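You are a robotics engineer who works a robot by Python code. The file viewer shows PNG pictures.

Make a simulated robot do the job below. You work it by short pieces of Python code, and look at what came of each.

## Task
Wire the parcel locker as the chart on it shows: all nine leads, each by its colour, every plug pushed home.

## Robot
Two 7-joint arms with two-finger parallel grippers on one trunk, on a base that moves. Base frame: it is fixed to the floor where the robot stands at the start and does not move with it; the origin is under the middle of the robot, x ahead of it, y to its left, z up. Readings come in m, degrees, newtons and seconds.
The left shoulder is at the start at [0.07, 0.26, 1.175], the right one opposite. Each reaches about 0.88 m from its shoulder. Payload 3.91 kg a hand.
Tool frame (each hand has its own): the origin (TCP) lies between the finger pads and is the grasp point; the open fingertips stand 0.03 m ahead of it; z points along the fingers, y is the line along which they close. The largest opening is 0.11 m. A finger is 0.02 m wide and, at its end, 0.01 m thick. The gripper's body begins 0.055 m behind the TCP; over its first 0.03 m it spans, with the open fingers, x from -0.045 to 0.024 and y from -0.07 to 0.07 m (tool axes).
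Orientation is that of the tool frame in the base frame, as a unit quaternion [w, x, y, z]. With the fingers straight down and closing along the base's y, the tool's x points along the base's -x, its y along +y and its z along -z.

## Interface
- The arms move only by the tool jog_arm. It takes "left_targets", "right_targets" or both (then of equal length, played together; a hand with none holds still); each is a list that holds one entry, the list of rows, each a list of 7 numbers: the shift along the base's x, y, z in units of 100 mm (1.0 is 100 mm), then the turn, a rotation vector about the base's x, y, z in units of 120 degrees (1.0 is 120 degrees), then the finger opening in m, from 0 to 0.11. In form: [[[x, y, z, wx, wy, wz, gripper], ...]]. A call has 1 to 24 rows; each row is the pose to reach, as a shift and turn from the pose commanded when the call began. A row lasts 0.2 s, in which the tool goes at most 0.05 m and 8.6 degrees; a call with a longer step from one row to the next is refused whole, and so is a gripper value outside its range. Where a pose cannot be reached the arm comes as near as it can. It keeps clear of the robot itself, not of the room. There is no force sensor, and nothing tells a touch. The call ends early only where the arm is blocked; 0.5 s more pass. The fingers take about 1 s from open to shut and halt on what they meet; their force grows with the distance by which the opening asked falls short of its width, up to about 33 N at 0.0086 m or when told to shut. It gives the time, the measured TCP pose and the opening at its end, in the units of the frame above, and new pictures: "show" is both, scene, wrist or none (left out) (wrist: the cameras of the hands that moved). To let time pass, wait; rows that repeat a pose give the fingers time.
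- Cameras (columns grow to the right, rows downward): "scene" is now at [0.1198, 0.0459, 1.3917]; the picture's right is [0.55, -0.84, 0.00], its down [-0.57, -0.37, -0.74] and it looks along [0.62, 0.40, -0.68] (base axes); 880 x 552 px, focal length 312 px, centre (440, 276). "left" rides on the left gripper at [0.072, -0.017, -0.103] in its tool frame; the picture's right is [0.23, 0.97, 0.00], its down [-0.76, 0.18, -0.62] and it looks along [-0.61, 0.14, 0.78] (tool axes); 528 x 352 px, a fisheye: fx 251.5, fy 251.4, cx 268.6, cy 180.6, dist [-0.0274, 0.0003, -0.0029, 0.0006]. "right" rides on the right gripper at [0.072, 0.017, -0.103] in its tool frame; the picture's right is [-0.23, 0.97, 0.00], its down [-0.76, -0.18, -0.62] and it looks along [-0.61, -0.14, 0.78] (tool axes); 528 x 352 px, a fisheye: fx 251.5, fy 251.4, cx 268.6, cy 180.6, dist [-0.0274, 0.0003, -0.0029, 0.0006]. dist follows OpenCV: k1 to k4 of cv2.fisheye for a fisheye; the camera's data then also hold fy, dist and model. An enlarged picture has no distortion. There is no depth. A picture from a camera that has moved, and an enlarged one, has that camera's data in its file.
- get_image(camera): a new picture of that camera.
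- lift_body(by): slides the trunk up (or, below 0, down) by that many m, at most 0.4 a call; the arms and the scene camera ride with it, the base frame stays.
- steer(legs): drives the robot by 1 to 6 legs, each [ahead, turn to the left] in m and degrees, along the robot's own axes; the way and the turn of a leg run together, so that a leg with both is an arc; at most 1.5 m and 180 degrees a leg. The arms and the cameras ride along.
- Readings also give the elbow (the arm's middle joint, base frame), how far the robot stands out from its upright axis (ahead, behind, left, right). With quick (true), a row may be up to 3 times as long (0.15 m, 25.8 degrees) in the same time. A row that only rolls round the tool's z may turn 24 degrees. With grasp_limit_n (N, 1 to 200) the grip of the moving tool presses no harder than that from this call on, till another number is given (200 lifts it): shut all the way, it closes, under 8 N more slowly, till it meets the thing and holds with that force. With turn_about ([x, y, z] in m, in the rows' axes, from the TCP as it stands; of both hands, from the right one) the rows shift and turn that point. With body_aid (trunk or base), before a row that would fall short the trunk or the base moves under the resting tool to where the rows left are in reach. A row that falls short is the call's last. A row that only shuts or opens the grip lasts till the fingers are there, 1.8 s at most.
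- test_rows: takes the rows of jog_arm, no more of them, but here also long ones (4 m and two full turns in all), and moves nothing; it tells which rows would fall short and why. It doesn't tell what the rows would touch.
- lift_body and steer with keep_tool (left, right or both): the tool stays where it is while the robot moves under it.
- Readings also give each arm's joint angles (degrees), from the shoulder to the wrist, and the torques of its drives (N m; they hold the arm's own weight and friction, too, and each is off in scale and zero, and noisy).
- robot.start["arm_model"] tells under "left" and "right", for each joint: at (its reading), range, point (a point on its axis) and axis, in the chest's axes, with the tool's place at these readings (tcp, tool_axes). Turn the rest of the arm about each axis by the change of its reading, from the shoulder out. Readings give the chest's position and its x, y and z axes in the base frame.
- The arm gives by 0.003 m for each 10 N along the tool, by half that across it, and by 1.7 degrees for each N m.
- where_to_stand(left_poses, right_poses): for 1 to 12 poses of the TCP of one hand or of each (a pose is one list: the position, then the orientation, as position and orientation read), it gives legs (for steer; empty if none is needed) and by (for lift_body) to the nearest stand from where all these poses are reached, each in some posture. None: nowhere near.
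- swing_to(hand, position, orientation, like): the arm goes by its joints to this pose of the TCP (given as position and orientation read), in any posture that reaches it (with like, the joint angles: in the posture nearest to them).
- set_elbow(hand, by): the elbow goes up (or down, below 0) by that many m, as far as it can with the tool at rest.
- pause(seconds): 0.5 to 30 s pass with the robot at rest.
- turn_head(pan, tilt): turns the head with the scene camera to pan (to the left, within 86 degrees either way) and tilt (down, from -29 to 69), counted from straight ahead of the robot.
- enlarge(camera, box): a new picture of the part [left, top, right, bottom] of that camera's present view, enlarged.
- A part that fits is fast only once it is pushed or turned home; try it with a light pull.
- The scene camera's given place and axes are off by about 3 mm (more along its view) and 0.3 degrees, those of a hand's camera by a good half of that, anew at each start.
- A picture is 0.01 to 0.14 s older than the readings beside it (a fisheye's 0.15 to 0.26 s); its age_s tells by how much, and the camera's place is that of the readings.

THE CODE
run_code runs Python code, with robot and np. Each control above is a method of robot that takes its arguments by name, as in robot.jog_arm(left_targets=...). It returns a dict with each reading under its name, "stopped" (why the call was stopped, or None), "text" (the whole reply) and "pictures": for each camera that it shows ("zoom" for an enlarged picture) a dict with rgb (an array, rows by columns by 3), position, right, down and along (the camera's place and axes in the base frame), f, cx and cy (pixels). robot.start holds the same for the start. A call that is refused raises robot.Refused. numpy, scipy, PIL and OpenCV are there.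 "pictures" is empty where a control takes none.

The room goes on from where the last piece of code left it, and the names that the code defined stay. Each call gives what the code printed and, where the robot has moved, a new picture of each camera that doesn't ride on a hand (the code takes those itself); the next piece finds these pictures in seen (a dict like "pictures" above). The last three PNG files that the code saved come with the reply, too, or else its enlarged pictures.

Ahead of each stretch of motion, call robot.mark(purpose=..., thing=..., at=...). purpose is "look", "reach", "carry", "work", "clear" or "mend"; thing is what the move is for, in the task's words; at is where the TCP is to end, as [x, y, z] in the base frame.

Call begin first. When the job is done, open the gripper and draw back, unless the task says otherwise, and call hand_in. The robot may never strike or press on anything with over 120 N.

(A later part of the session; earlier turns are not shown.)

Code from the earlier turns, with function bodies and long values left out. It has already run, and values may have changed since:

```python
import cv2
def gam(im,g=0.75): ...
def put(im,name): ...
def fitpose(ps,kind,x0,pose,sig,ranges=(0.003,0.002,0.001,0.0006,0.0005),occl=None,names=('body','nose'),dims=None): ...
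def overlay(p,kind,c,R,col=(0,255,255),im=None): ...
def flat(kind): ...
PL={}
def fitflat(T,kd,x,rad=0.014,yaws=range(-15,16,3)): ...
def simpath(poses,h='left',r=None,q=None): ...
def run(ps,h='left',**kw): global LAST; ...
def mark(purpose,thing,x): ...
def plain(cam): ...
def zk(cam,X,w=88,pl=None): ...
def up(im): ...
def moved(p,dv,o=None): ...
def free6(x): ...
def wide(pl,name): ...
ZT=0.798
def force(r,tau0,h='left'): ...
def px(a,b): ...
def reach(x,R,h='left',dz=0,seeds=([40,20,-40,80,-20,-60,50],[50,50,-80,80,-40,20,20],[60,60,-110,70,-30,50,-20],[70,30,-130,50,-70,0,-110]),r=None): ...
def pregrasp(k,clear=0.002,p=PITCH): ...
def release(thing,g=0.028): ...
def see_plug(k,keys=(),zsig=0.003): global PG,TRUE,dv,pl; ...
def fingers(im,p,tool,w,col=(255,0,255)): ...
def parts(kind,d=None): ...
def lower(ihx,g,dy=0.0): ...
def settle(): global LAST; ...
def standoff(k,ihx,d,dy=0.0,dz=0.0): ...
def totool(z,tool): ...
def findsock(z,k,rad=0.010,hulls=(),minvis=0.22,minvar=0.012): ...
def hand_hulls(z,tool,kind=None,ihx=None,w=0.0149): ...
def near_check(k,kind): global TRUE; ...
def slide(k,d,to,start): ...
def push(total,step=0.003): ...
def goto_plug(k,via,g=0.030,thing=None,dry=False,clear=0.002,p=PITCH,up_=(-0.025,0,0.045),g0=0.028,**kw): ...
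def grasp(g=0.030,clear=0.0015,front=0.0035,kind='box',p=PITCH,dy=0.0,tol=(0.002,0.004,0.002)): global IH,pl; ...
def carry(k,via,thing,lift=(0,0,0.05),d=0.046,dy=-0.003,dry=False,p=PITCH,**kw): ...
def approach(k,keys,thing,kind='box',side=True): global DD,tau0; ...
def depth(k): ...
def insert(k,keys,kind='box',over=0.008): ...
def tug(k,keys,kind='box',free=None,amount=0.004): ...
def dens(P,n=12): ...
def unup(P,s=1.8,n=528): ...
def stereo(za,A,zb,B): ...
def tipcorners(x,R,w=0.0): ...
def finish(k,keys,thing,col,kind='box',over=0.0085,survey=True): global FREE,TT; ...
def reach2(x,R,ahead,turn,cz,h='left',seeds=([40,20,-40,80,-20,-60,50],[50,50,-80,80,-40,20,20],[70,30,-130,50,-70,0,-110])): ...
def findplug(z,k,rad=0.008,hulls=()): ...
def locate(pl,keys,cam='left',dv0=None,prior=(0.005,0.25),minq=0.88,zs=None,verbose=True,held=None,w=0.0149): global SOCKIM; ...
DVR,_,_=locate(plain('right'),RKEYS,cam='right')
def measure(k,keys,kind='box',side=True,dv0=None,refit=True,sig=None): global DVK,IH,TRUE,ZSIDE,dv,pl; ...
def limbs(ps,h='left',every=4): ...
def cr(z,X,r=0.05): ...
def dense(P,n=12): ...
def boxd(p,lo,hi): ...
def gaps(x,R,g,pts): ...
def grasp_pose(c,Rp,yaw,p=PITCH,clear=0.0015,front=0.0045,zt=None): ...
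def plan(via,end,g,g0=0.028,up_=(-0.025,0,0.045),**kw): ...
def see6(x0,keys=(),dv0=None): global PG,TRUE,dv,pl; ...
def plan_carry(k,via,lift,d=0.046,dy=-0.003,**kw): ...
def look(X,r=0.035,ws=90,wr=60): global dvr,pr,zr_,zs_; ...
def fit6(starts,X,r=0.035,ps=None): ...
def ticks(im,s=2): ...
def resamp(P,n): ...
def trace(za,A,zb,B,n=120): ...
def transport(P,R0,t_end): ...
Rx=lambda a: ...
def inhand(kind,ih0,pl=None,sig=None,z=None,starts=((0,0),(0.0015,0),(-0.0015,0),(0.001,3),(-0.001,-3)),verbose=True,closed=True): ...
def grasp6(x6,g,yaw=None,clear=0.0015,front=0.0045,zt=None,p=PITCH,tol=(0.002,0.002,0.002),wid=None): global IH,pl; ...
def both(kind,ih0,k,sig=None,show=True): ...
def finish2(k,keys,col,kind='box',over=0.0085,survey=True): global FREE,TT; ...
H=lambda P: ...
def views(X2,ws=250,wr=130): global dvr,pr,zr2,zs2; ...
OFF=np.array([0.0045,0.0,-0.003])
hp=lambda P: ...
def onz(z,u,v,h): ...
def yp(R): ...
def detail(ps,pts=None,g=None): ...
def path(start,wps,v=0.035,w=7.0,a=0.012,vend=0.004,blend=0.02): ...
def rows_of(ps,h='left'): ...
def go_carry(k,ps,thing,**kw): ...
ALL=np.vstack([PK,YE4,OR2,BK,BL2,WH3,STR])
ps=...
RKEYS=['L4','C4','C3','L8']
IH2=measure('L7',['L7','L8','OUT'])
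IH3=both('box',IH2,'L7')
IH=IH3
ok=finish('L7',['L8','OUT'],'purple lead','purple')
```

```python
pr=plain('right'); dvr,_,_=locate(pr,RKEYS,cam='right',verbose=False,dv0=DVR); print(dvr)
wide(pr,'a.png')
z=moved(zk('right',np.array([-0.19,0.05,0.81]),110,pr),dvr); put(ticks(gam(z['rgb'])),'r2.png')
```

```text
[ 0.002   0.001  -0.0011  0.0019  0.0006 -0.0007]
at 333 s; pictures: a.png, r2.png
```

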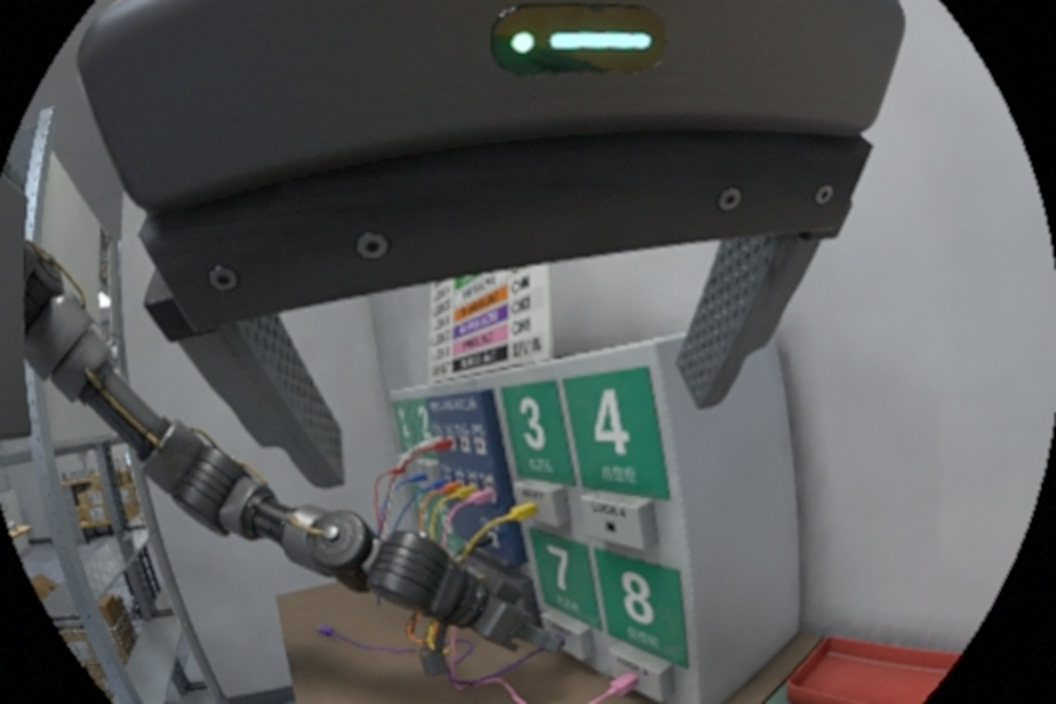

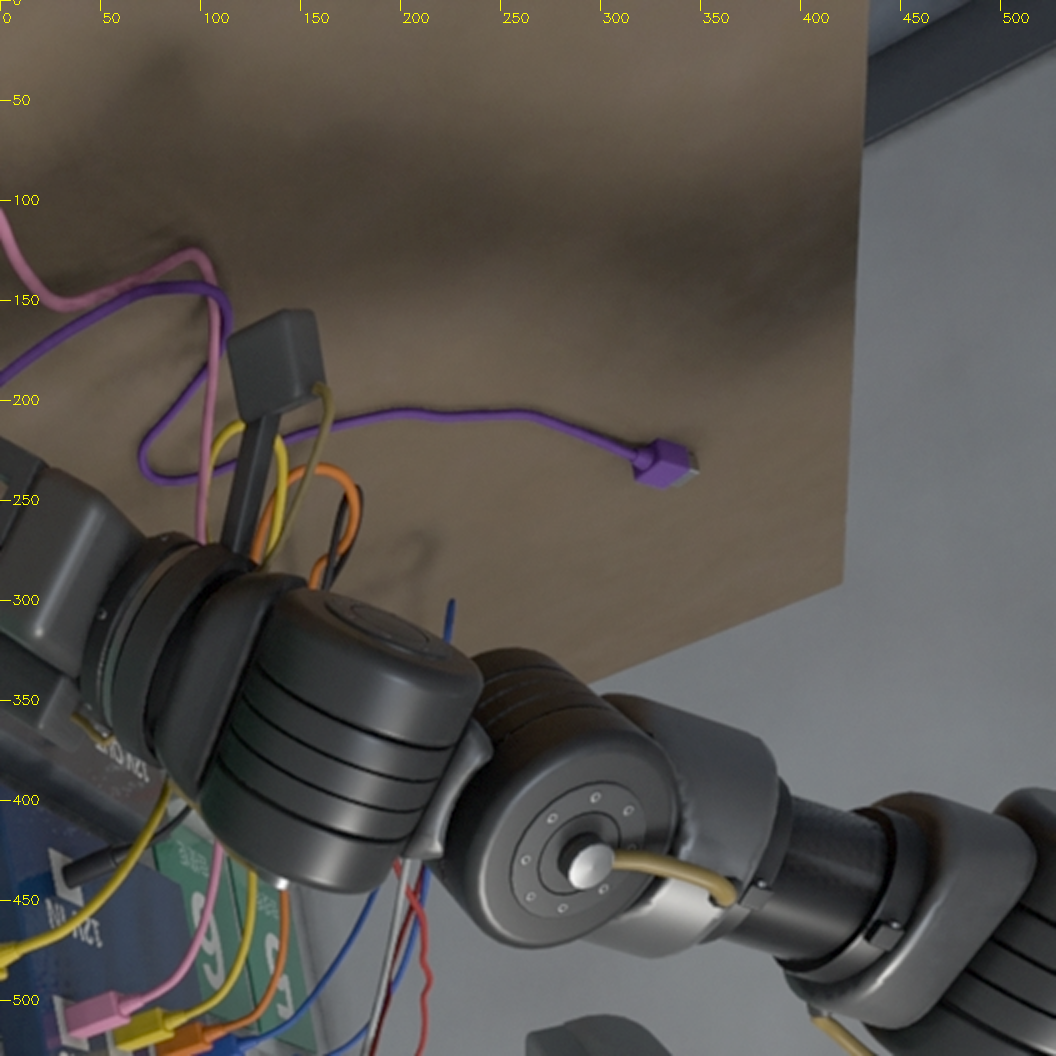

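```python
x0=PL['purple1']; zz=moved(zk('right',np.r_[x0[:2],ZT+0.006],58,pr),dvr)
x,q,im=fitflat([zz],'box',x0,0.015); print(x,q,x0); c,R=flat('box')(x)
x6,q6,sd=fitpose([zz],'box',[*c,x[2],0,0],free6,[0.01,0.01,0.001,10,10,15],ranges=(0.002,0.001,0.0006,0.0005),names=('body',)); print(x6,q6,sd)
put(np.hstack([cv2.resize(up(overlay(cr(zz,c,0.04),'box',*flat('box')(x_))),(600,600)) for x_ in (x,x0)]),'f.png')
print(np.array([onz(z,u,v,ZT+0.002) for u,v in [(105,180),(72,228),(85,241),(115,234),(165,213),(205,207),(260,207),(315,228)]]).round(3))
```

```text
[ -0.2729   0.1843 117.6446] 0.9764705882352941 [ -0.2725   0.1848 117.6315]
[ -0.2727   0.1842   0.8044 116.7751  -0.91    -0.8515] 1.0 [0.0003 0.0023 0.001  1.4487 1.4118 2.7791]
[[-0.116 -0.074  0.8  ]
 [-0.07  -0.038  0.8  ]
 [-0.071 -0.01   0.8  ]
 [-0.096  0.003  0.8  ]
 [-0.142  0.011  0.8  ]
 [-0.174  0.032  0.8  ]
 [-0.215  0.076  0.8  ]
 [-0.254  0.16   0.8  ]]
at 333 s; pictures: f.png
```

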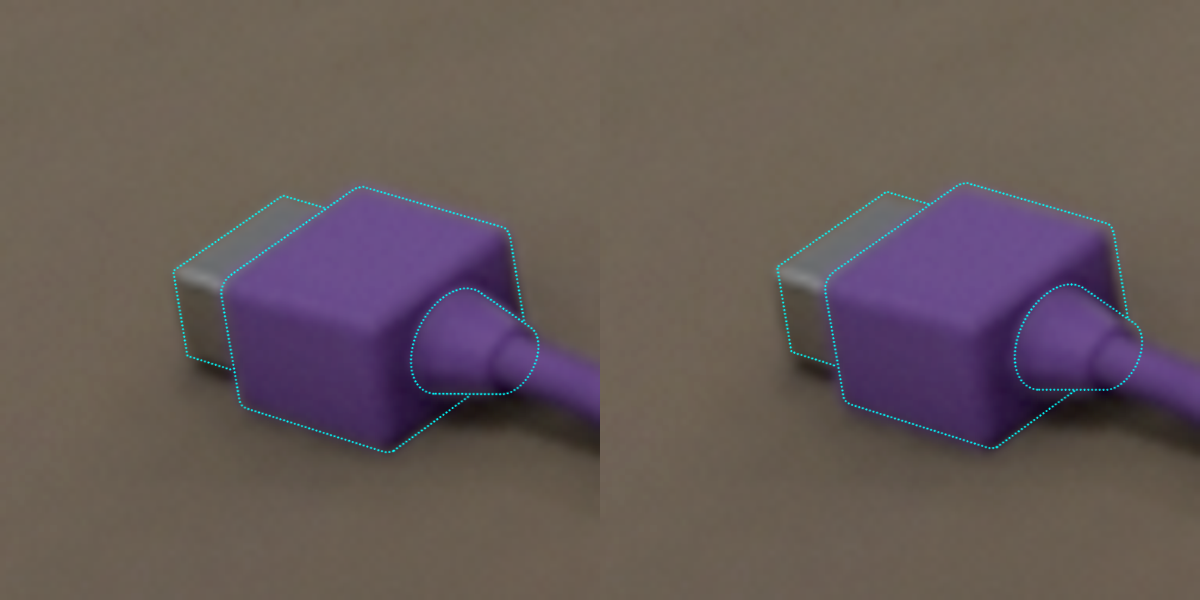

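```python
xp,Rp,xg=pregrasp('purple1')
xp=xp+Rp[:,1]*0.002
ps=plan([((-0.125,-0.215,0.908),-8,44),((-0.245,-0.17,0.912),-65,37),((-0.315,-0.05,0.905),-135,31),((-0.305,0.09,0.885),-205,32)],(xp,Rp),0.030,up_=(-0.02,-0.001,0.02),w=13.6,v=0.05,a=0.016,blend=0.024)
o=simpath([(x,R) for x,R,g in ps])
for (x,R,g),(q,e,m) in zip(ps,o): print(x.round(3),np.round(yp(R)),round(m),gaps(x+OFF,R,g,ALL))
print(gaps(xg,Rp,0.03,ALL))
```

```text
rows 23 max err 0.0001 min margin 11 end q [  65.   33. -131.   62.  -73.   -7. -102.]
every row is in reach
shoulder [-0.6  -0.07  1.41] elbow end [-0.28  0.06  1.25] max x -0.28 wrist end [-0.2   0.04  1.  ] max x -0.18
[-0.051 -0.196  0.886] [-0. 43.] 47 {'finger': 52, 'rail': 10, 'body': 12, 'cam': 80}
[-0.073 -0.2    0.899] [-1. 43.] 48 {'finger': 41, 'rail': 0, 'body': 19, 'cam': 94}
[-0.114 -0.211  0.906] [-7. 44.] 51 {'finger': 43, 'rail': 15, 'body': 52, 'cam': 129}
[-0.147 -0.207  0.909] [-18.  43.] 45 {'finger': 48, 'rail': 33, 'body': 73, 'cam': 147}
[-0.175 -0.196  0.91 ] [-32.  41.] 41 {'finger': 57, 'rail': 46, 'body': 87, 'cam': 157}
[-0.203 -0.186  0.911] [-45.  39.] 39 {'finger': 70, 'rail': 62, 'body': 101, 'cam': 168}
[-0.232 -0.175  0.912] [-59.  38.] 38 {'finger': 87, 'rail': 80, 'body': 115, 'cam': 177}
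[-0.252 -0.158  0.911] [-72.  36.] 38 {'finger': 97, 'rail': 93, 'body': 122, 'cam': 164}
[-0.266 -0.134  0.91 ] [-86.  35.] 41 {'finger': 103, 'rail': 101, 'body': 127, 'cam': 149}
[-0.279 -0.111  0.909] [-99.  34.] 43 {'finger': 114, 'rail': 109, 'body': 125, 'cam': 130}
[-0.293 -0.088  0.907] [-113.   33.] 39 {'finger': 128, 'rail': 116, 'body': 110, 'cam': 108}
[-0.306 -0.065  0.906] [-126.   32.] 34 {'finger': 145, 'rail': 127, 'body': 99, 'cam': 92}
[-0.314 -0.04   0.904] [-140.   31.] 30 {'finger': 147, 'rail': 131, 'body': 87, 'cam': 76}
[-0.312 -0.013  0.9  ] [-153.   31.] 26 {'finger': 142, 'rail': 126, 'body': 68, 'cam': 57}
[-0.31   0.014  0.896] [-167.   31.] 22 {'finger': 133, 'rail': 110, 'body': 56, 'cam': 45}
[-0.308  0.041  0.892] [179.  32.] 19 {'finger': 115, 'rail': 90, 'body': 49, 'cam': 41}
[-0.307  0.068  0.888] [166.  32.] 17 {'finger': 100, 'rail': 75, 'body': 49, 'cam': 41}
[-0.301  0.094  0.883] [152.  33.] 15 {'finger': 86, 'rail': 59, 'body': 49, 'cam': 43}
[-0.286  0.114  0.873] [139.  36.] 13 {'finger': 65, 'rail': 36, 'body': 43, 'cam': 45}
[-0.275  0.13   0.866] [130.  39.] 12 {'finger': 50, 'rail': 19, 'body': 41, 'cam': 36}
[-0.266  0.141  0.86 ] [123.  41.] 11 {'finger': 41, 'rail': 10, 'body': 33, 'cam': 32}
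[-0.262  0.147  0.857] [119.  42.] 11 {'finger': 36, 'rail': 7, 'body': 28, 'cam': 31}
[-0.26   0.149  0.856] [118.  42.] 11 {'finger': 35, 'rail': 6, 'body': 27, 'cam': 31}
{'finger': 42, 'rail': 4, 'body': 20, 'cam': 27}
at 333 s; pictures: scene
```

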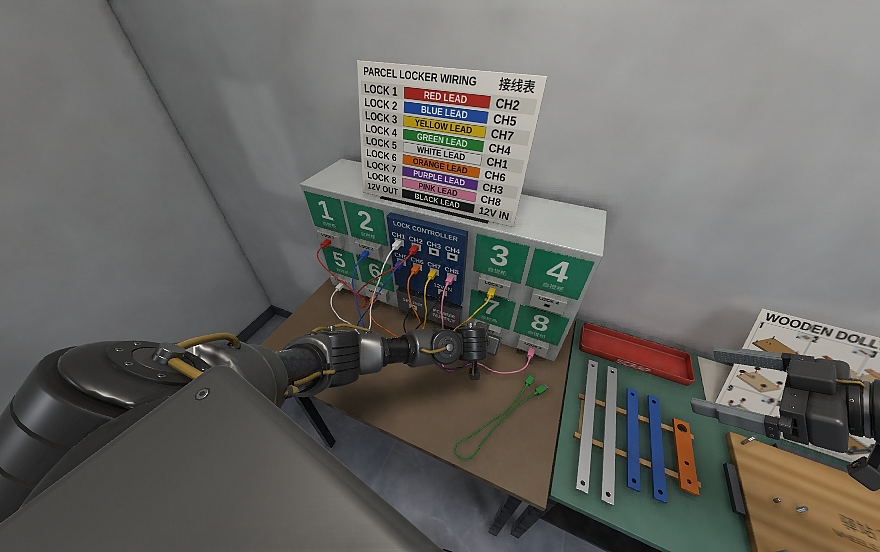

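```python
ps=plan([((-0.082,-0.22,0.897),-1,43),((-0.14,-0.222,0.906),-10,44),((-0.245,-0.17,0.912),-65,37),((-0.315,-0.05,0.905),-135,31),((-0.305,0.09,0.885),-205,32)],(xp,Rp),0.030,up_=(-0.014,-0.001,0.015),w=13.6,v=0.05,a=0.016,blend=0.016)
for x,R,g in ps[:6]: print(x.round(3),gaps(x+OFF,R,g,ALL))
assert len(ps)<=24 and min(min(gaps(x+OFF,R,g,ALL).values()) for x,R,g in ps)>=4
release('purple lead')
mark('reach','purple lead',xg); r=run(ps,quick=True); settle()
z=see_plug('purple1')
```

```text
rows 24 max err 0.0001 min margin 11 end q [  65.   33. -131.   62.  -73.   -7. -102.]
every row is in reach
shoulder [-0.6  -0.07  1.41] elbow end [-0.28  0.06  1.25] max x -0.28 wrist end [-0.2   0.04  1.  ] max x -0.18
[-0.051 -0.197  0.886] {'finger': 52, 'rail': 11, 'body': 12, 'cam': 80}
[-0.069 -0.208  0.895] {'finger': 50, 'rail': 3, 'body': 26, 'cam': 97}
[-0.106 -0.221  0.901] {'finger': 38, 'rail': 20, 'body': 52, 'cam': 129}
[-0.147 -0.219  0.906] {'finger': 46, 'rail': 42, 'body': 80, 'cam': 156}
[-0.172 -0.206  0.908] {'finger': 55, 'rail': 49, 'body': 90, 'cam': 161}
[-0.196 -0.194  0.909] {'finger': 66, 'rail': 60, 'body': 100, 'cam': 168}
Traceback (most recent call last):
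  File "code205", line 3, in <module>
    assert len(ps)<=24 and min(min(gaps(x+OFF,R,g,ALL).values()) for x,R,g in ps)>=4
           ^^^^^^^^^^^^^^^^^^^^^^^^^^^^^^^^^^^^^^^^^^^^^^^^^^^^^^^^^^^^^^^^^^^^^^^^^
AssertionError
at 333 s; pictures: scene
```

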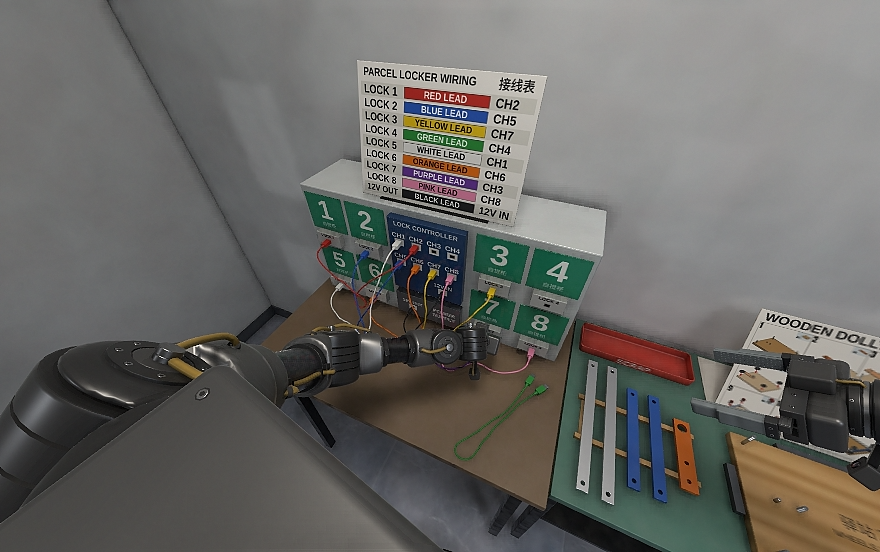

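```python
ps=plan([((-0.076,-0.226,0.893),0,44),((-0.14,-0.224,0.906),-10,44),((-0.245,-0.17,0.912),-65,37),((-0.315,-0.05,0.905),-135,31),((-0.305,0.09,0.885),-205,32)],(xp,Rp),0.030,up_=(-0.014,-0.001,0.014),w=13.7,v=0.05,a=0.016,blend=0.016)
for x,R,g in ps[:5]: print(x.round(3),gaps(x+OFF,R,g,ALL))
assert len(ps)<=24 and min(min(gaps(x+OFF,R,g,ALL).values()) for x,R,g in ps)>=4
release('purple lead')
mark('reach','purple lead',xg); r=run(ps,quick=True); settle()
z=see_plug('purple1')
```

```text
rows 24 max err 0.0001 min margin 11 end q [  65.   33. -131.   62.  -73.   -7. -102.]
every row is in reach
shoulder [-0.6  -0.07  1.41] elbow end [-0.28  0.06  1.25] max x -0.28 wrist end [-0.2   0.04  1.  ] max x -0.18
[-0.051 -0.197  0.886] {'finger': 53, 'rail': 11, 'body': 13, 'cam': 80}
[-0.067 -0.211  0.893] {'finger': 55, 'rail': 8, 'body': 29, 'cam': 99}
[-0.1   -0.225  0.898] {'finger': 37, 'rail': 23, 'body': 53, 'cam': 128}
[-0.143 -0.222  0.906] {'finger': 45, 'rail': 42, 'body': 80, 'cam': 156}
[-0.169 -0.209  0.908] {'finger': 54, 'rail': 49, 'body': 89, 'cam': 160}
t=334.3 rows=1 off=[ 1.8 -0.9 -1.6] rot=[ 0.07 -0.11  0.33] w=0.0279 q=[33.4, 23.7, -60.1, 72.0, -0.8, -52.6, 70.9] cz=1.4074
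t=339.4 rows=24 off=[ 3.1 -1.3 -1.3] rot=[-0.19  0.41  0.08] w=0.0296 q=[65.7, 31.7, -134.0, 60.9, -71.5, -4.5, -102.2] cz=1.409
  settled t=339.9 off=[ 3.4 -1.3 -1.3] w=0.0296
purple1 [ -0.2738   0.1834   0.8068 117.5453] q 0.99 sd [0.0002 0.0003 0.0001] scene [ -0.2725   0.1848 117.6315] | free [ -0.2737   0.1833   0.8069 117.5431   0.0939  -0.0328] 1.0
at 340 s; pictures: scene, g.png
```

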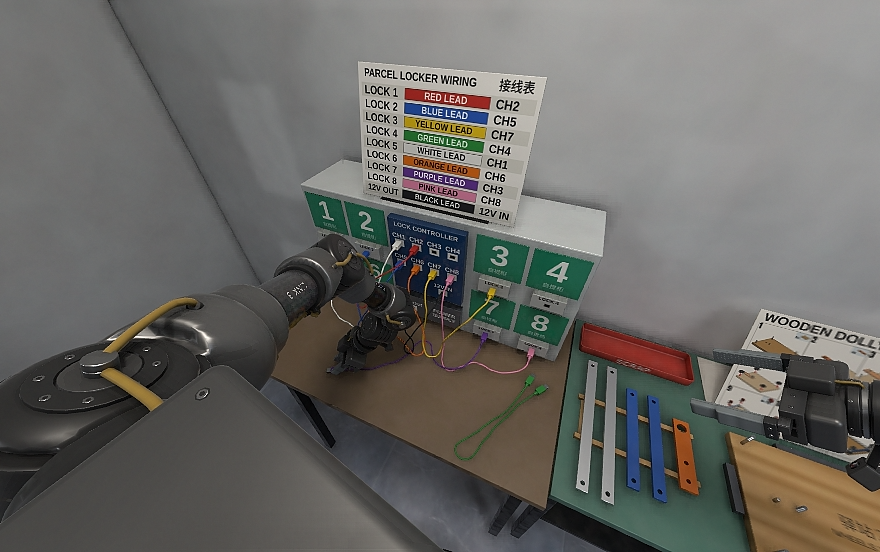

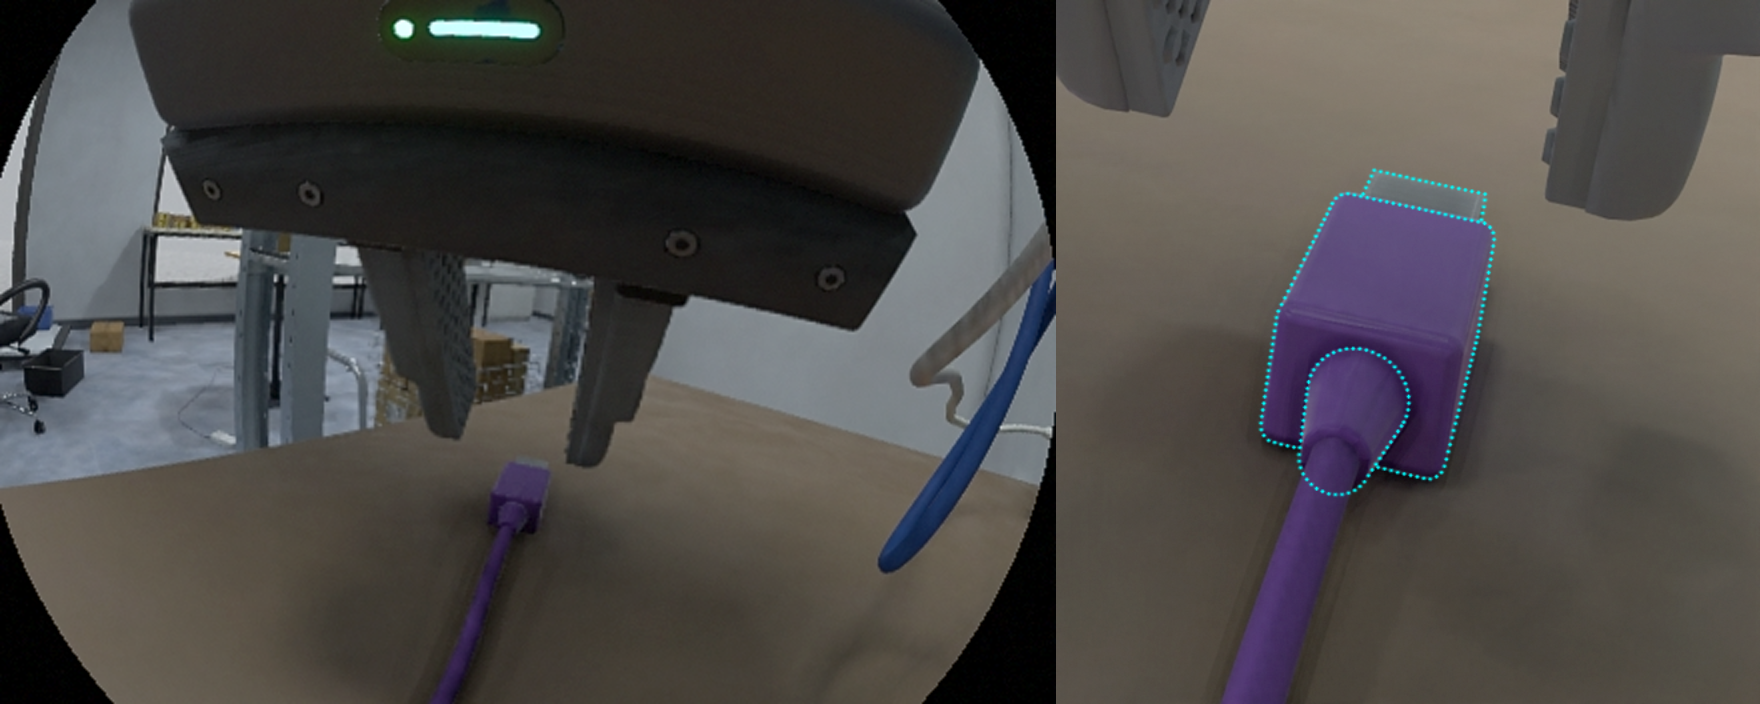

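```python
ok=grasp(0.030,clear=0.0015,front=0.0055); print(ok,IH)
print(reach(*standoff('C3',IH,0.046)),reach(*standoff('C3',IH,0.0)))
for s in ([57,50,-67,108,-63,-56,135],[15,4,4,112,11,-85,-6]): print([reach(*standoff('C3',IH,d),seeds=(s,)) for d in (0.046,0.016,-0.008)])
```

```text
move mm [  1.8   4.5 -24.2] [ 0.1 -0.2 -0. ]
t=341.0 rows=4 off=[ 1.9 -0.3 -0.5] rot=[-0.2   0.48  0.14] w=0.0296 q=[61.5, 29.9, -132.0, 52.8, -70.3, -4.1, -106.7] cz=1.4075
  settled t=341.5 off=[ 1.6 -0.  -0.6] w=0.0296
  in hand: d mm [-1.14  0.52 -0.44] ypr [ 0.23 -0.35  0.03] q 0.98 sd [0.52 0.06 0.17] [0.23 0.23 0.39] others [0.96, 0.96, 0.82]
t=342.3 rows=1 off=[ 1.7 -0.4 -0.6] rot=[-0.05  0.01  0.28] w=0.0148 q=[61.6, 30.1, -131.9, 53.4, -70.2, -4.7, -105.9] cz=1.4075
  settled t=342.8 off=[ 1.7 -0.3 -0.6] w=0.0148
  in hand: d mm [ 0.37 -0.06  0.09] ypr [ 0.53 -0.59  0.27] q 0.85 sd [0.36 0.11 0.12] [0.25 0.2  0.32] others [0.76, 0.76]
True (array([-0.0077, -0.0004,  0.0397]), array([[-0.7362,  0.0037, -0.6767],
       [ 0.0092,  0.9999, -0.0046],
       [ 0.6767, -0.0097, -0.7362]]))
(26, [83, 62, -93, 116, -58, -44, 142]) (28, [79, 59, -86, 106, -56, -40, 133])
[(26, [83, 62, -93, 116, -58, -44, 142]), (27, [80, 60, -89, 110, -57, -41, 136]), (28, [78, 58, -85, 104, -56, -40, 132])]
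[(17, [21, 7, 9, 118, 29, -98, -27]), (20, [25, 5, 11, 111, 26, -95, -28]), (22, [28, 4, 13, 106, 22, -93, -27])]
at 343 s; pictures: scene, h.png
```

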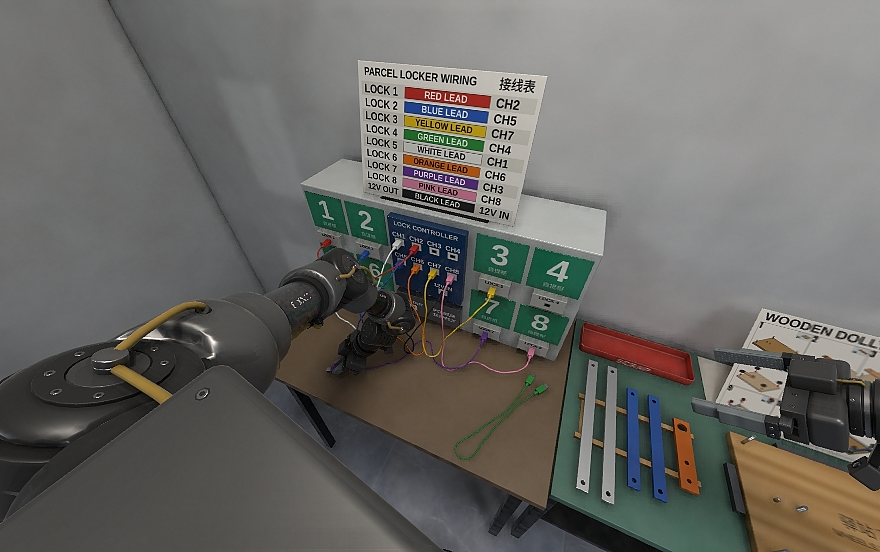

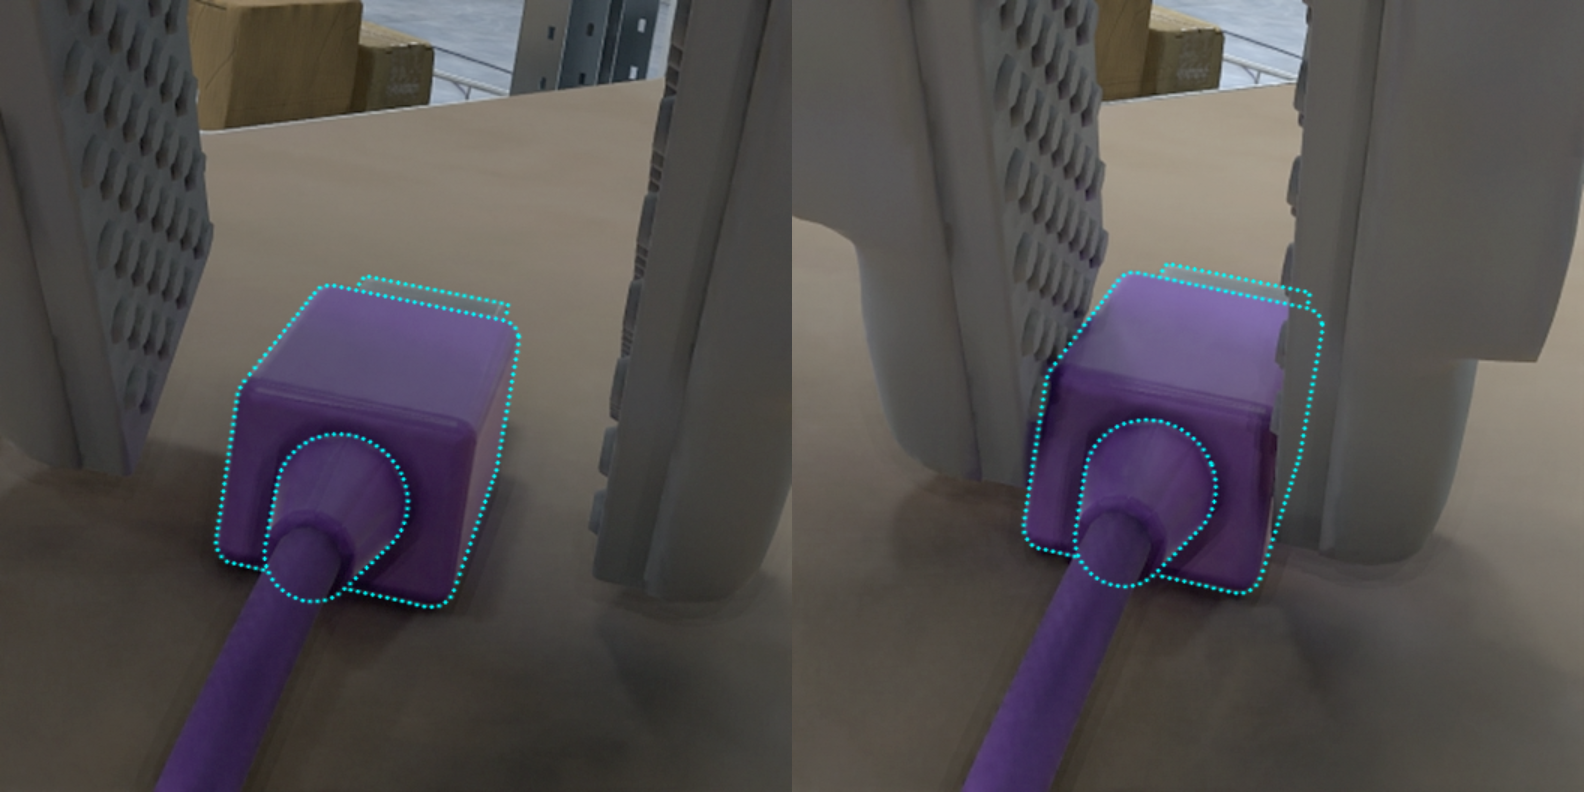

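```python
ps=plan_carry('C3',[((-0.325,0.08,0.895),-197,31),((-0.345,-0.02,0.965),-128,30),((-0.26,-0.06,1.05),-62,38),((-0.155,-0.043,1.122),-16,46)],(-0.012,-0.005,0.02),w=13.4,v=0.05,a=0.016)
detail(ps)
```

```text
rows 23 max err 0.0001 min margin 12 end q [ 83.  61. -93. 116. -59. -44. 143.]
every row is in reach
shoulder [-0.6  -0.08  1.41] elbow end [-0.34  0.2   1.38] max x -0.28 wrist end [-0.21 -0.03  1.28] max x -0.2
[-0.264  0.15   0.841] [118.  42.] [  62.   33. -130.   59.  -72.   -8. -104.] 12 0.0 {'finger': 50, 'rail': 12, 'body': 30, 'cam': 32}
[-0.275  0.142  0.855] [122.  41.] [  65.   34. -131.   65.  -72.   -6.  -97.] 12 0.0 {'finger': 60, 'rail': 22, 'body': 44, 'cam': 42}
[-0.288  0.126  0.866] [133.  38.] [  68.   37. -131.   70.  -72.   -0.  -87.] 12 0.0 {'finger': 75, 'rail': 38, 'body': 56, 'cam': 49}
[-0.304  0.106  0.878] [145.  35.] [  70.   41. -130.   76.  -70.    4.  -75.] 14 0.0 {'finger': 94, 'rail': 61, 'body': 58, 'cam': 49}
[-0.319  0.087  0.891] [158.  32.] [  72.   46. -127.   83.  -68.    7.  -63.] 16 0.0 {'finger': 117, 'rail': 88, 'body': 70, 'cam': 50}
[-0.327  0.068  0.904] [171.  31.] [  73.   49. -124.   87.  -66.   10.  -52.] 18 0.0 {'finger': 134, 'rail': 111, 'body': 79, 'cam': 54}
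[-0.331  0.049  0.917] [-175.   31.] [  73.   53. -122.   91.  -64.   13.  -39.] 20 0.0 {'finger': 151, 'rail': 132, 'body': 89, 'cam': 60}
[-0.335  0.029  0.93 ] [-162.   30.] [  73.   57. -118.   95.  -62.   14.  -26.] 22 0.0 {'finger': 169, 'rail': 154, 'body': 104, 'cam': 75}
[-0.339  0.01   0.944] [-149.   30.] [  70.   61. -112.  101.  -59.   13.  -13.] 25 0.0 {'finger': 187, 'rail': 161, 'body': 123, 'cam': 97}
[-0.343 -0.009  0.957] [-136.   30.] [  66.   66. -105.  107.  -56.   11.    1.] 28 0.0 {'finger': 197, 'rail': 162, 'body': 144, 'cam': 123}
[-0.337 -0.023  0.972] [-122.   31.] [ 61.  69. -97. 111. -53.   9.  13.] 31 0.0 {'finger': 197, 'rail': 157, 'body': 158, 'cam': 143}
[-0.321 -0.031  0.989] [-109.   32.] [ 55.  73. -88. 113. -49.   8.  24.] 31 0.0 {'finger': 187, 'rail': 146, 'body': 160, 'cam': 155}
[-0.304 -0.039  1.006] [-96.  34.] [ 48.  75. -80. 116. -45.   5.  36.] 28 0.0 {'finger': 180, 'rail': 141, 'body': 161, 'cam': 169}
[-0.287 -0.047  1.023] [-83.  36.] [ 42.  77. -71. 120. -41.  -0.  48.] 24 0.0 {'finger': 172, 'rail': 139, 'body': 162, 'cam': 183}
[-0.27  -0.055  1.04 ] [-70.  37.] [ 36.  77. -64. 124. -37.  -8.  60.] 20 0.0 {'finger': 155, 'rail': 139, 'body': 165, 'cam': 198}
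[-0.247 -0.058  1.059] [-57.  39.] [ 34.  78. -60. 127. -35. -16.  72.] 17 0.0 {'finger': 138, 'rail': 137, 'body': 164, 'cam': 207}
[-0.218 -0.053  1.079] [-44.  41.] [ 36.  77. -59. 128. -34. -25.  83.] 16 0.0 {'finger': 121, 'rail': 125, 'body': 158, 'cam': 209}
[-0.188 -0.048  1.099] [-30.  44.] [ 42.  75. -61. 129. -36. -35.  96.] 15 0.0 {'finger': 105, 'rail': 119, 'body': 154, 'cam': 207}
[-0.158 -0.043  1.119] [-18.  45.] [ 51.  72. -66. 129. -44. -44. 112.] 15 0.0 {'finger': 79, 'rail': 118, 'body': 152, 'cam': 199}
[-0.126 -0.037  1.129] [-10.  45.] [ 63.  67. -72. 125. -54. -46. 127.] 19 0.0 {'finger': 59, 'rail': 108, 'body': 141, 'cam': 180}
[-0.101 -0.032  1.135] [-4. 43.] [ 71.  64. -79. 120. -59. -46. 136.] 24 0.0 {'finger': 47, 'rail': 99, 'body': 132, 'cam': 164}
[-0.087 -0.029  1.139] [-1. 43.] [ 78.  62. -86. 117. -60. -45. 141.] 24 0.0001 {'finger': 40, 'rail': 95, 'body': 128, 'cam': 155}
[-0.083 -0.028  1.14 ] [-1. 43.] [ 83.  61. -93. 116. -59. -44. 143.] 25 0.0001 {'finger': 38, 'rail': 94, 'body': 127, 'cam': 153}
at 343 s; pictures: scene
```

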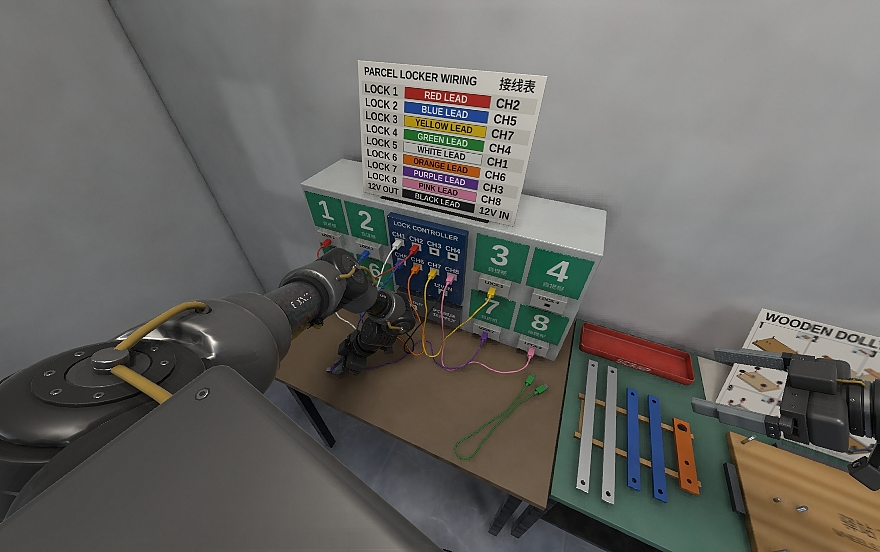

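```python
go_carry('C3',ps,'purple lead',quick=True)
RKEYS=['L4','C4','L7','L8','L3']
IH2=measure('C3',['C3','C4','L3','C8']); IH3=both('box',IH2,'C3')
z=moved(zk('right',np.array([-0.11,-0.07,0.95]),170,pr),dvr); put(up(gam(z['rgb'])),'r2.png')
```

```text
t=347.7 rows=23 off=[ 2.1 -0.6  0.8] rot=[0.25 0.12 0.2 ] w=0.0149 q=[74.8, 60.5, -81.0, 115.2, -63.9, -45.0, 141.1] cz=1.4086
  settled t=348.6 off=[ 2.3 -0.5  0.4] w=0.0149
  in hand: d mm [ 0.05 -0.05 -0.54] ypr [-0.4  -0.06  0.36] q 0.95 sd [0.27 0.1  0.1 ] [0.23 0.19 0.26] others [0.89]
  loc mm [ 1.86  0.69 -2.02] deg [-0.02  0.04 -0.01] sd [0.68 0.8  0.8 ] [0.12 0.23 0.21]
  res {'C3': [0.01, 0.0, 0.99], 'C4': [-0.05, -0.03, 0.99], 'L3': [0.11, -0.05, 0.99], 'C8': [-0.17, 0.2, 0.97]}
true-cmd [ 6.07  1.37 -2.87] [ 0.33  0.17 -0.07]
PLUG - SOCKET mm [-44.45  -1.57  -0.51] ypr [-0.47 -0.24  0.69] torques [19.4, 3.33, 6.39, 1.27, 0.61, -0.59, -0.02]
  starts [(0.88, -0.4), (0.88, -0.4), (0.88, -0.4)]
  both: d mm [-0.4  -0.17  0.2 ] [-0.19  0.04 -0.01] sd [0.18 0.11 0.08] PLUG - SOCKET mm [-44.85  -1.74  -0.31] ypr [-0.66 -0.19  0.68]
at 349 s; pictures: scene, a.png, m.png, r2.png
```

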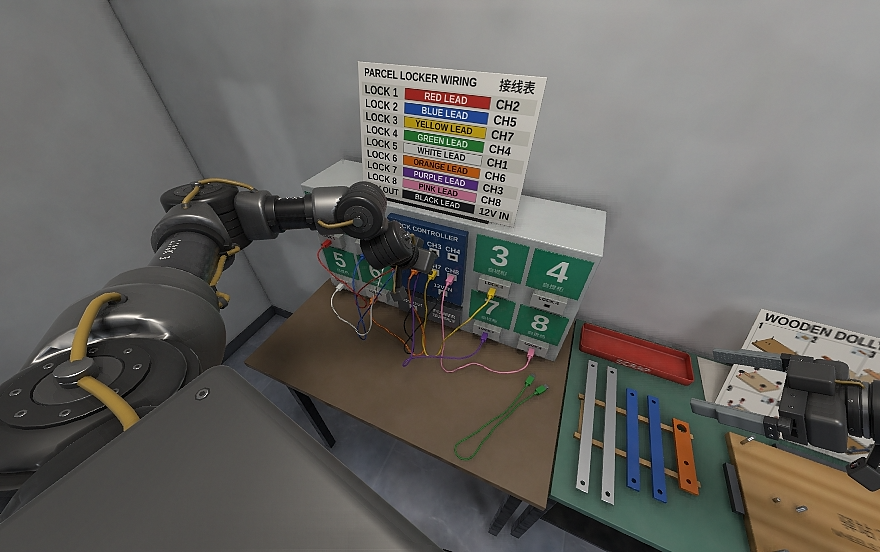

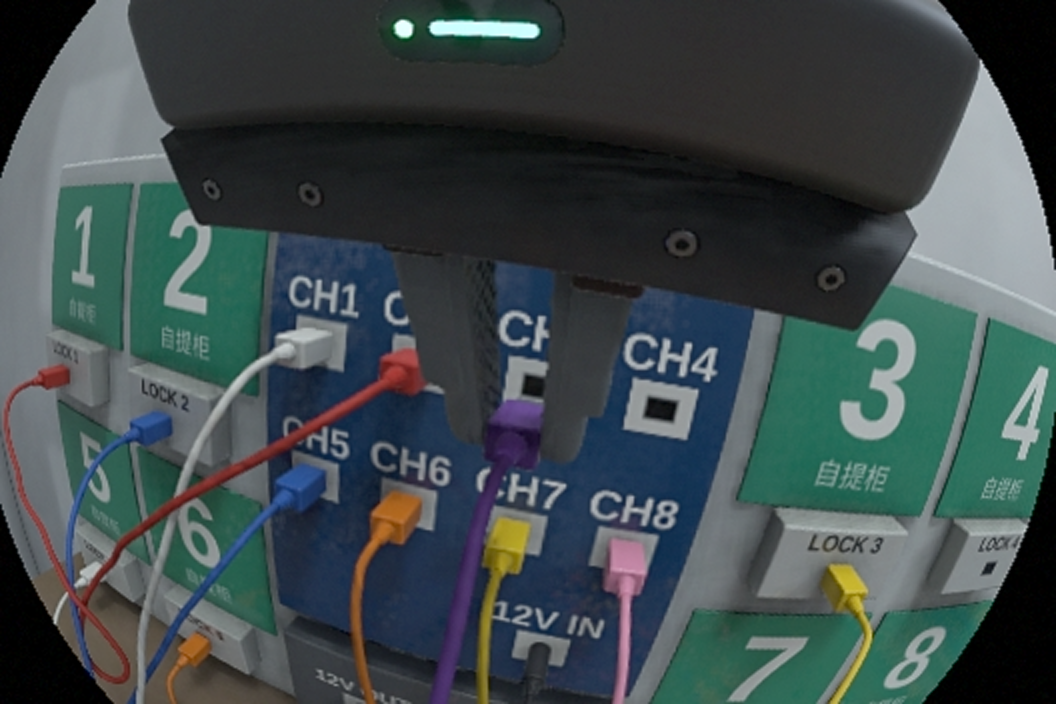

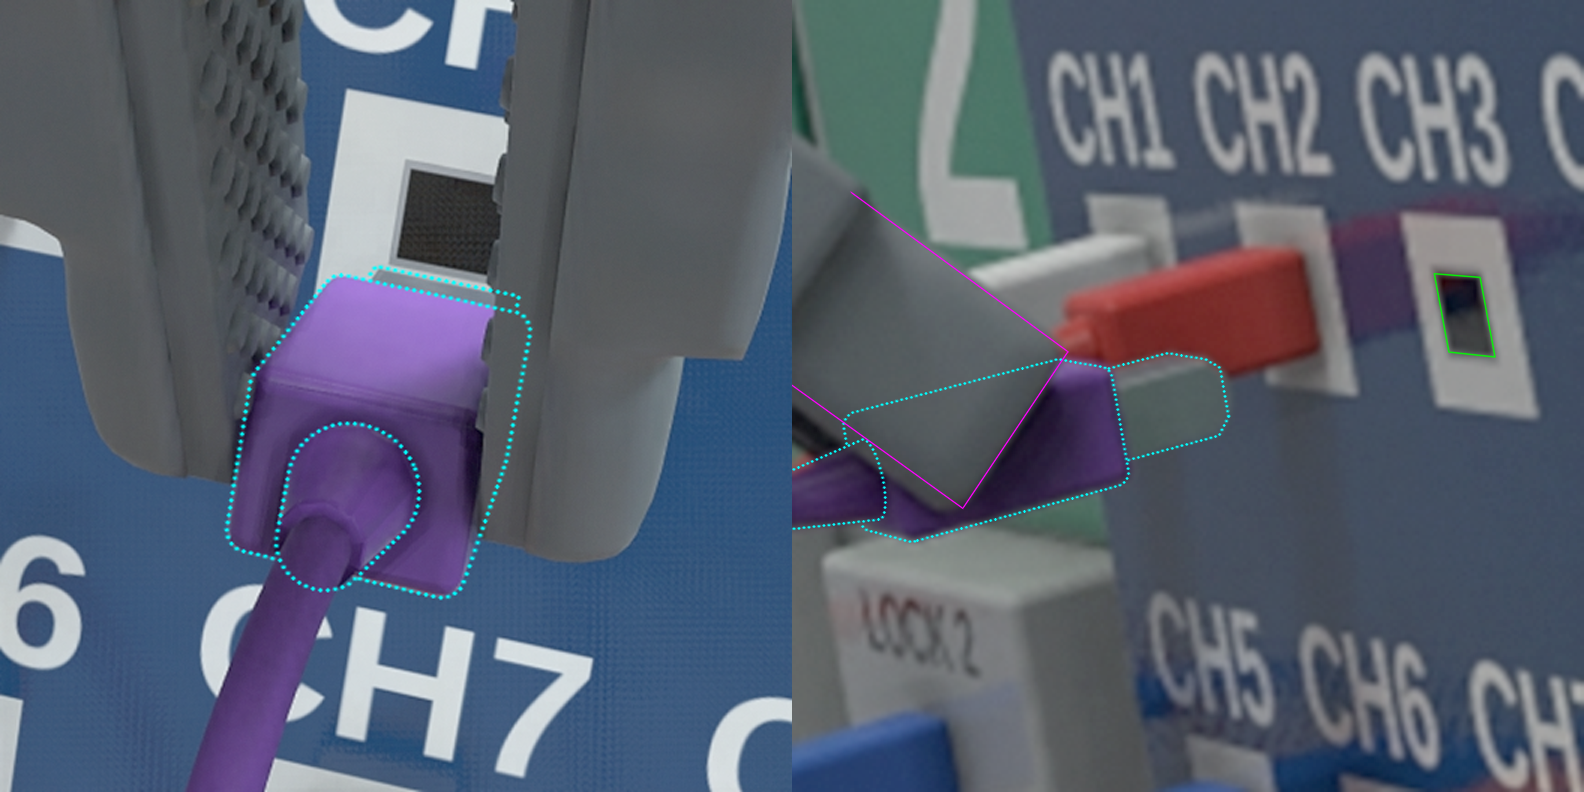

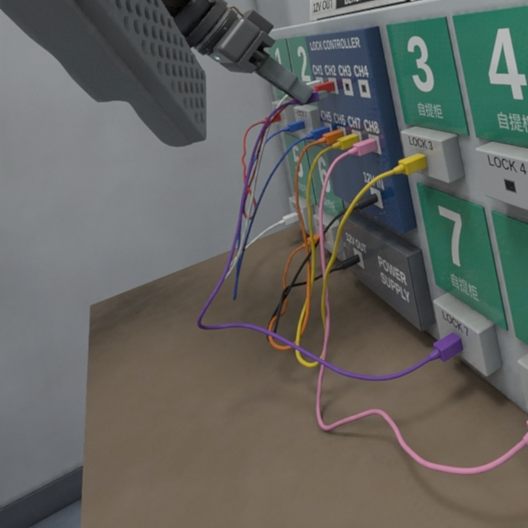

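```python
IH=IH3; SKEYS=['L4','L3','L7','L8','C8']
ok=finish('C3',['C4','L3','C8','C5'],'purple lead','purple'); print(ok)
```

```text
t=350.0 rows=5 off=[ 3.4 -1.2 -1.3] rot=[0.3  0.11 0.16] w=0.0149 q=[76.4, 58.9, -82.7, 108.8, -59.3, -42.4, 136.4] cz=1.4075
  settled t=350.5 off=[ 3.3 -1.3 -1.3] w=0.0149
  loc mm [ 0.83  1.72 -1.02] deg [ 0.02 -0.02  0.04] sd [0.67 0.53 0.61] [0.11 0.22 0.15]
  res {'C4': [0.0, 0.0, 1.0], 'L3': [0.12, -0.12, 0.93], 'C8': [-0.13, 0.04, 0.97], 'C5': [-0.09, -0.05, 0.86]}
true-cmd [ 6.44  0.92 -3.73] [0.2  0.05 0.03]
PLUG - SOCKET mm [-15.58  -0.45  -0.79] ypr [ 0.1   0.12 -0.13] torques [20.26, 2.85, 6.34, 1.32, 0.71, -0.6, 0.01]
  socket seen at [ 0.   -0.   -0.03] match 0.98
t=352.7 rows=9 off=[-4.8 -0.7 -0.5] rot=[0.34 0.96 0.04] w=0.0149 q=[76.8, 57.2, -82.1, 103.9, -59.1, -39.8, 133.4] cz=1.4071
  settled t=353.2 off=[-4.8 -0.7 -0.5] w=0.0149
push N [15.2  2.5 -0.4]
  loc mm [ 1.22  1.36 -2.72] deg [-0.05  0.03 -0.02] sd [0.66 0.48 0.54] [0.11 0.22 0.15]
  res {'C4': [-0.0, 0.0, 0.99], 'L3': [0.19, -0.1, 0.93], 'C8': [-0.14, -0.04, 0.97], 'C5': [0.02, -0.04, 0.86]}
true-cmd [-2.03  1.12 -2.85] [0.28 0.91 0.  ]
PLUG - SOCKET mm [-0.34  0.21  0.37] ypr [-0.03 -0.86  0.07] torques [26.88, 2.06, 8.97, -3.04, 2.06, -2.44, -0.05]
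t=354.2 rows=3 off=[ 5.7 -0.1 -0.7] rot=[ 0.33 -0.17  0.46] w=0.0148 q=[76.3, 58.0, -81.9, 105.9, -58.6, -41.6, 134.2] cz=1.4069
  settled t=354.7 off=[ 5.6 -0.  -0.8] w=0.0148
push N [-7.1 -1.   2.4]
  loc mm [ 1.39 -0.02 -3.28] deg [-0.02  0.03  0.03] sd [0.66 0.48 0.55] [0.11 0.22 0.15]
  res {'C4': [0.0, 0.0, 0.99], 'L3': [-0.05, -0.22, 0.93], 'C8': [-0.14, 0.0, 0.98], 'C5': [-0.05, -0.0, 0.88]}
true-cmd [ 9.97  0.94 -3.69] [ 0.11 -0.17  0.23]
PLUG - SOCKET mm [-0.33  0.09  0.14] ypr [ 0.2   0.22 -0.09] torques [19.53, 3.24, 5.93, 3.21, 0.32, 0.17, -0.11]
moved in the pull mm 0.0
True
at 355 s; pictures: scene, n.png, m.png, top.png
```

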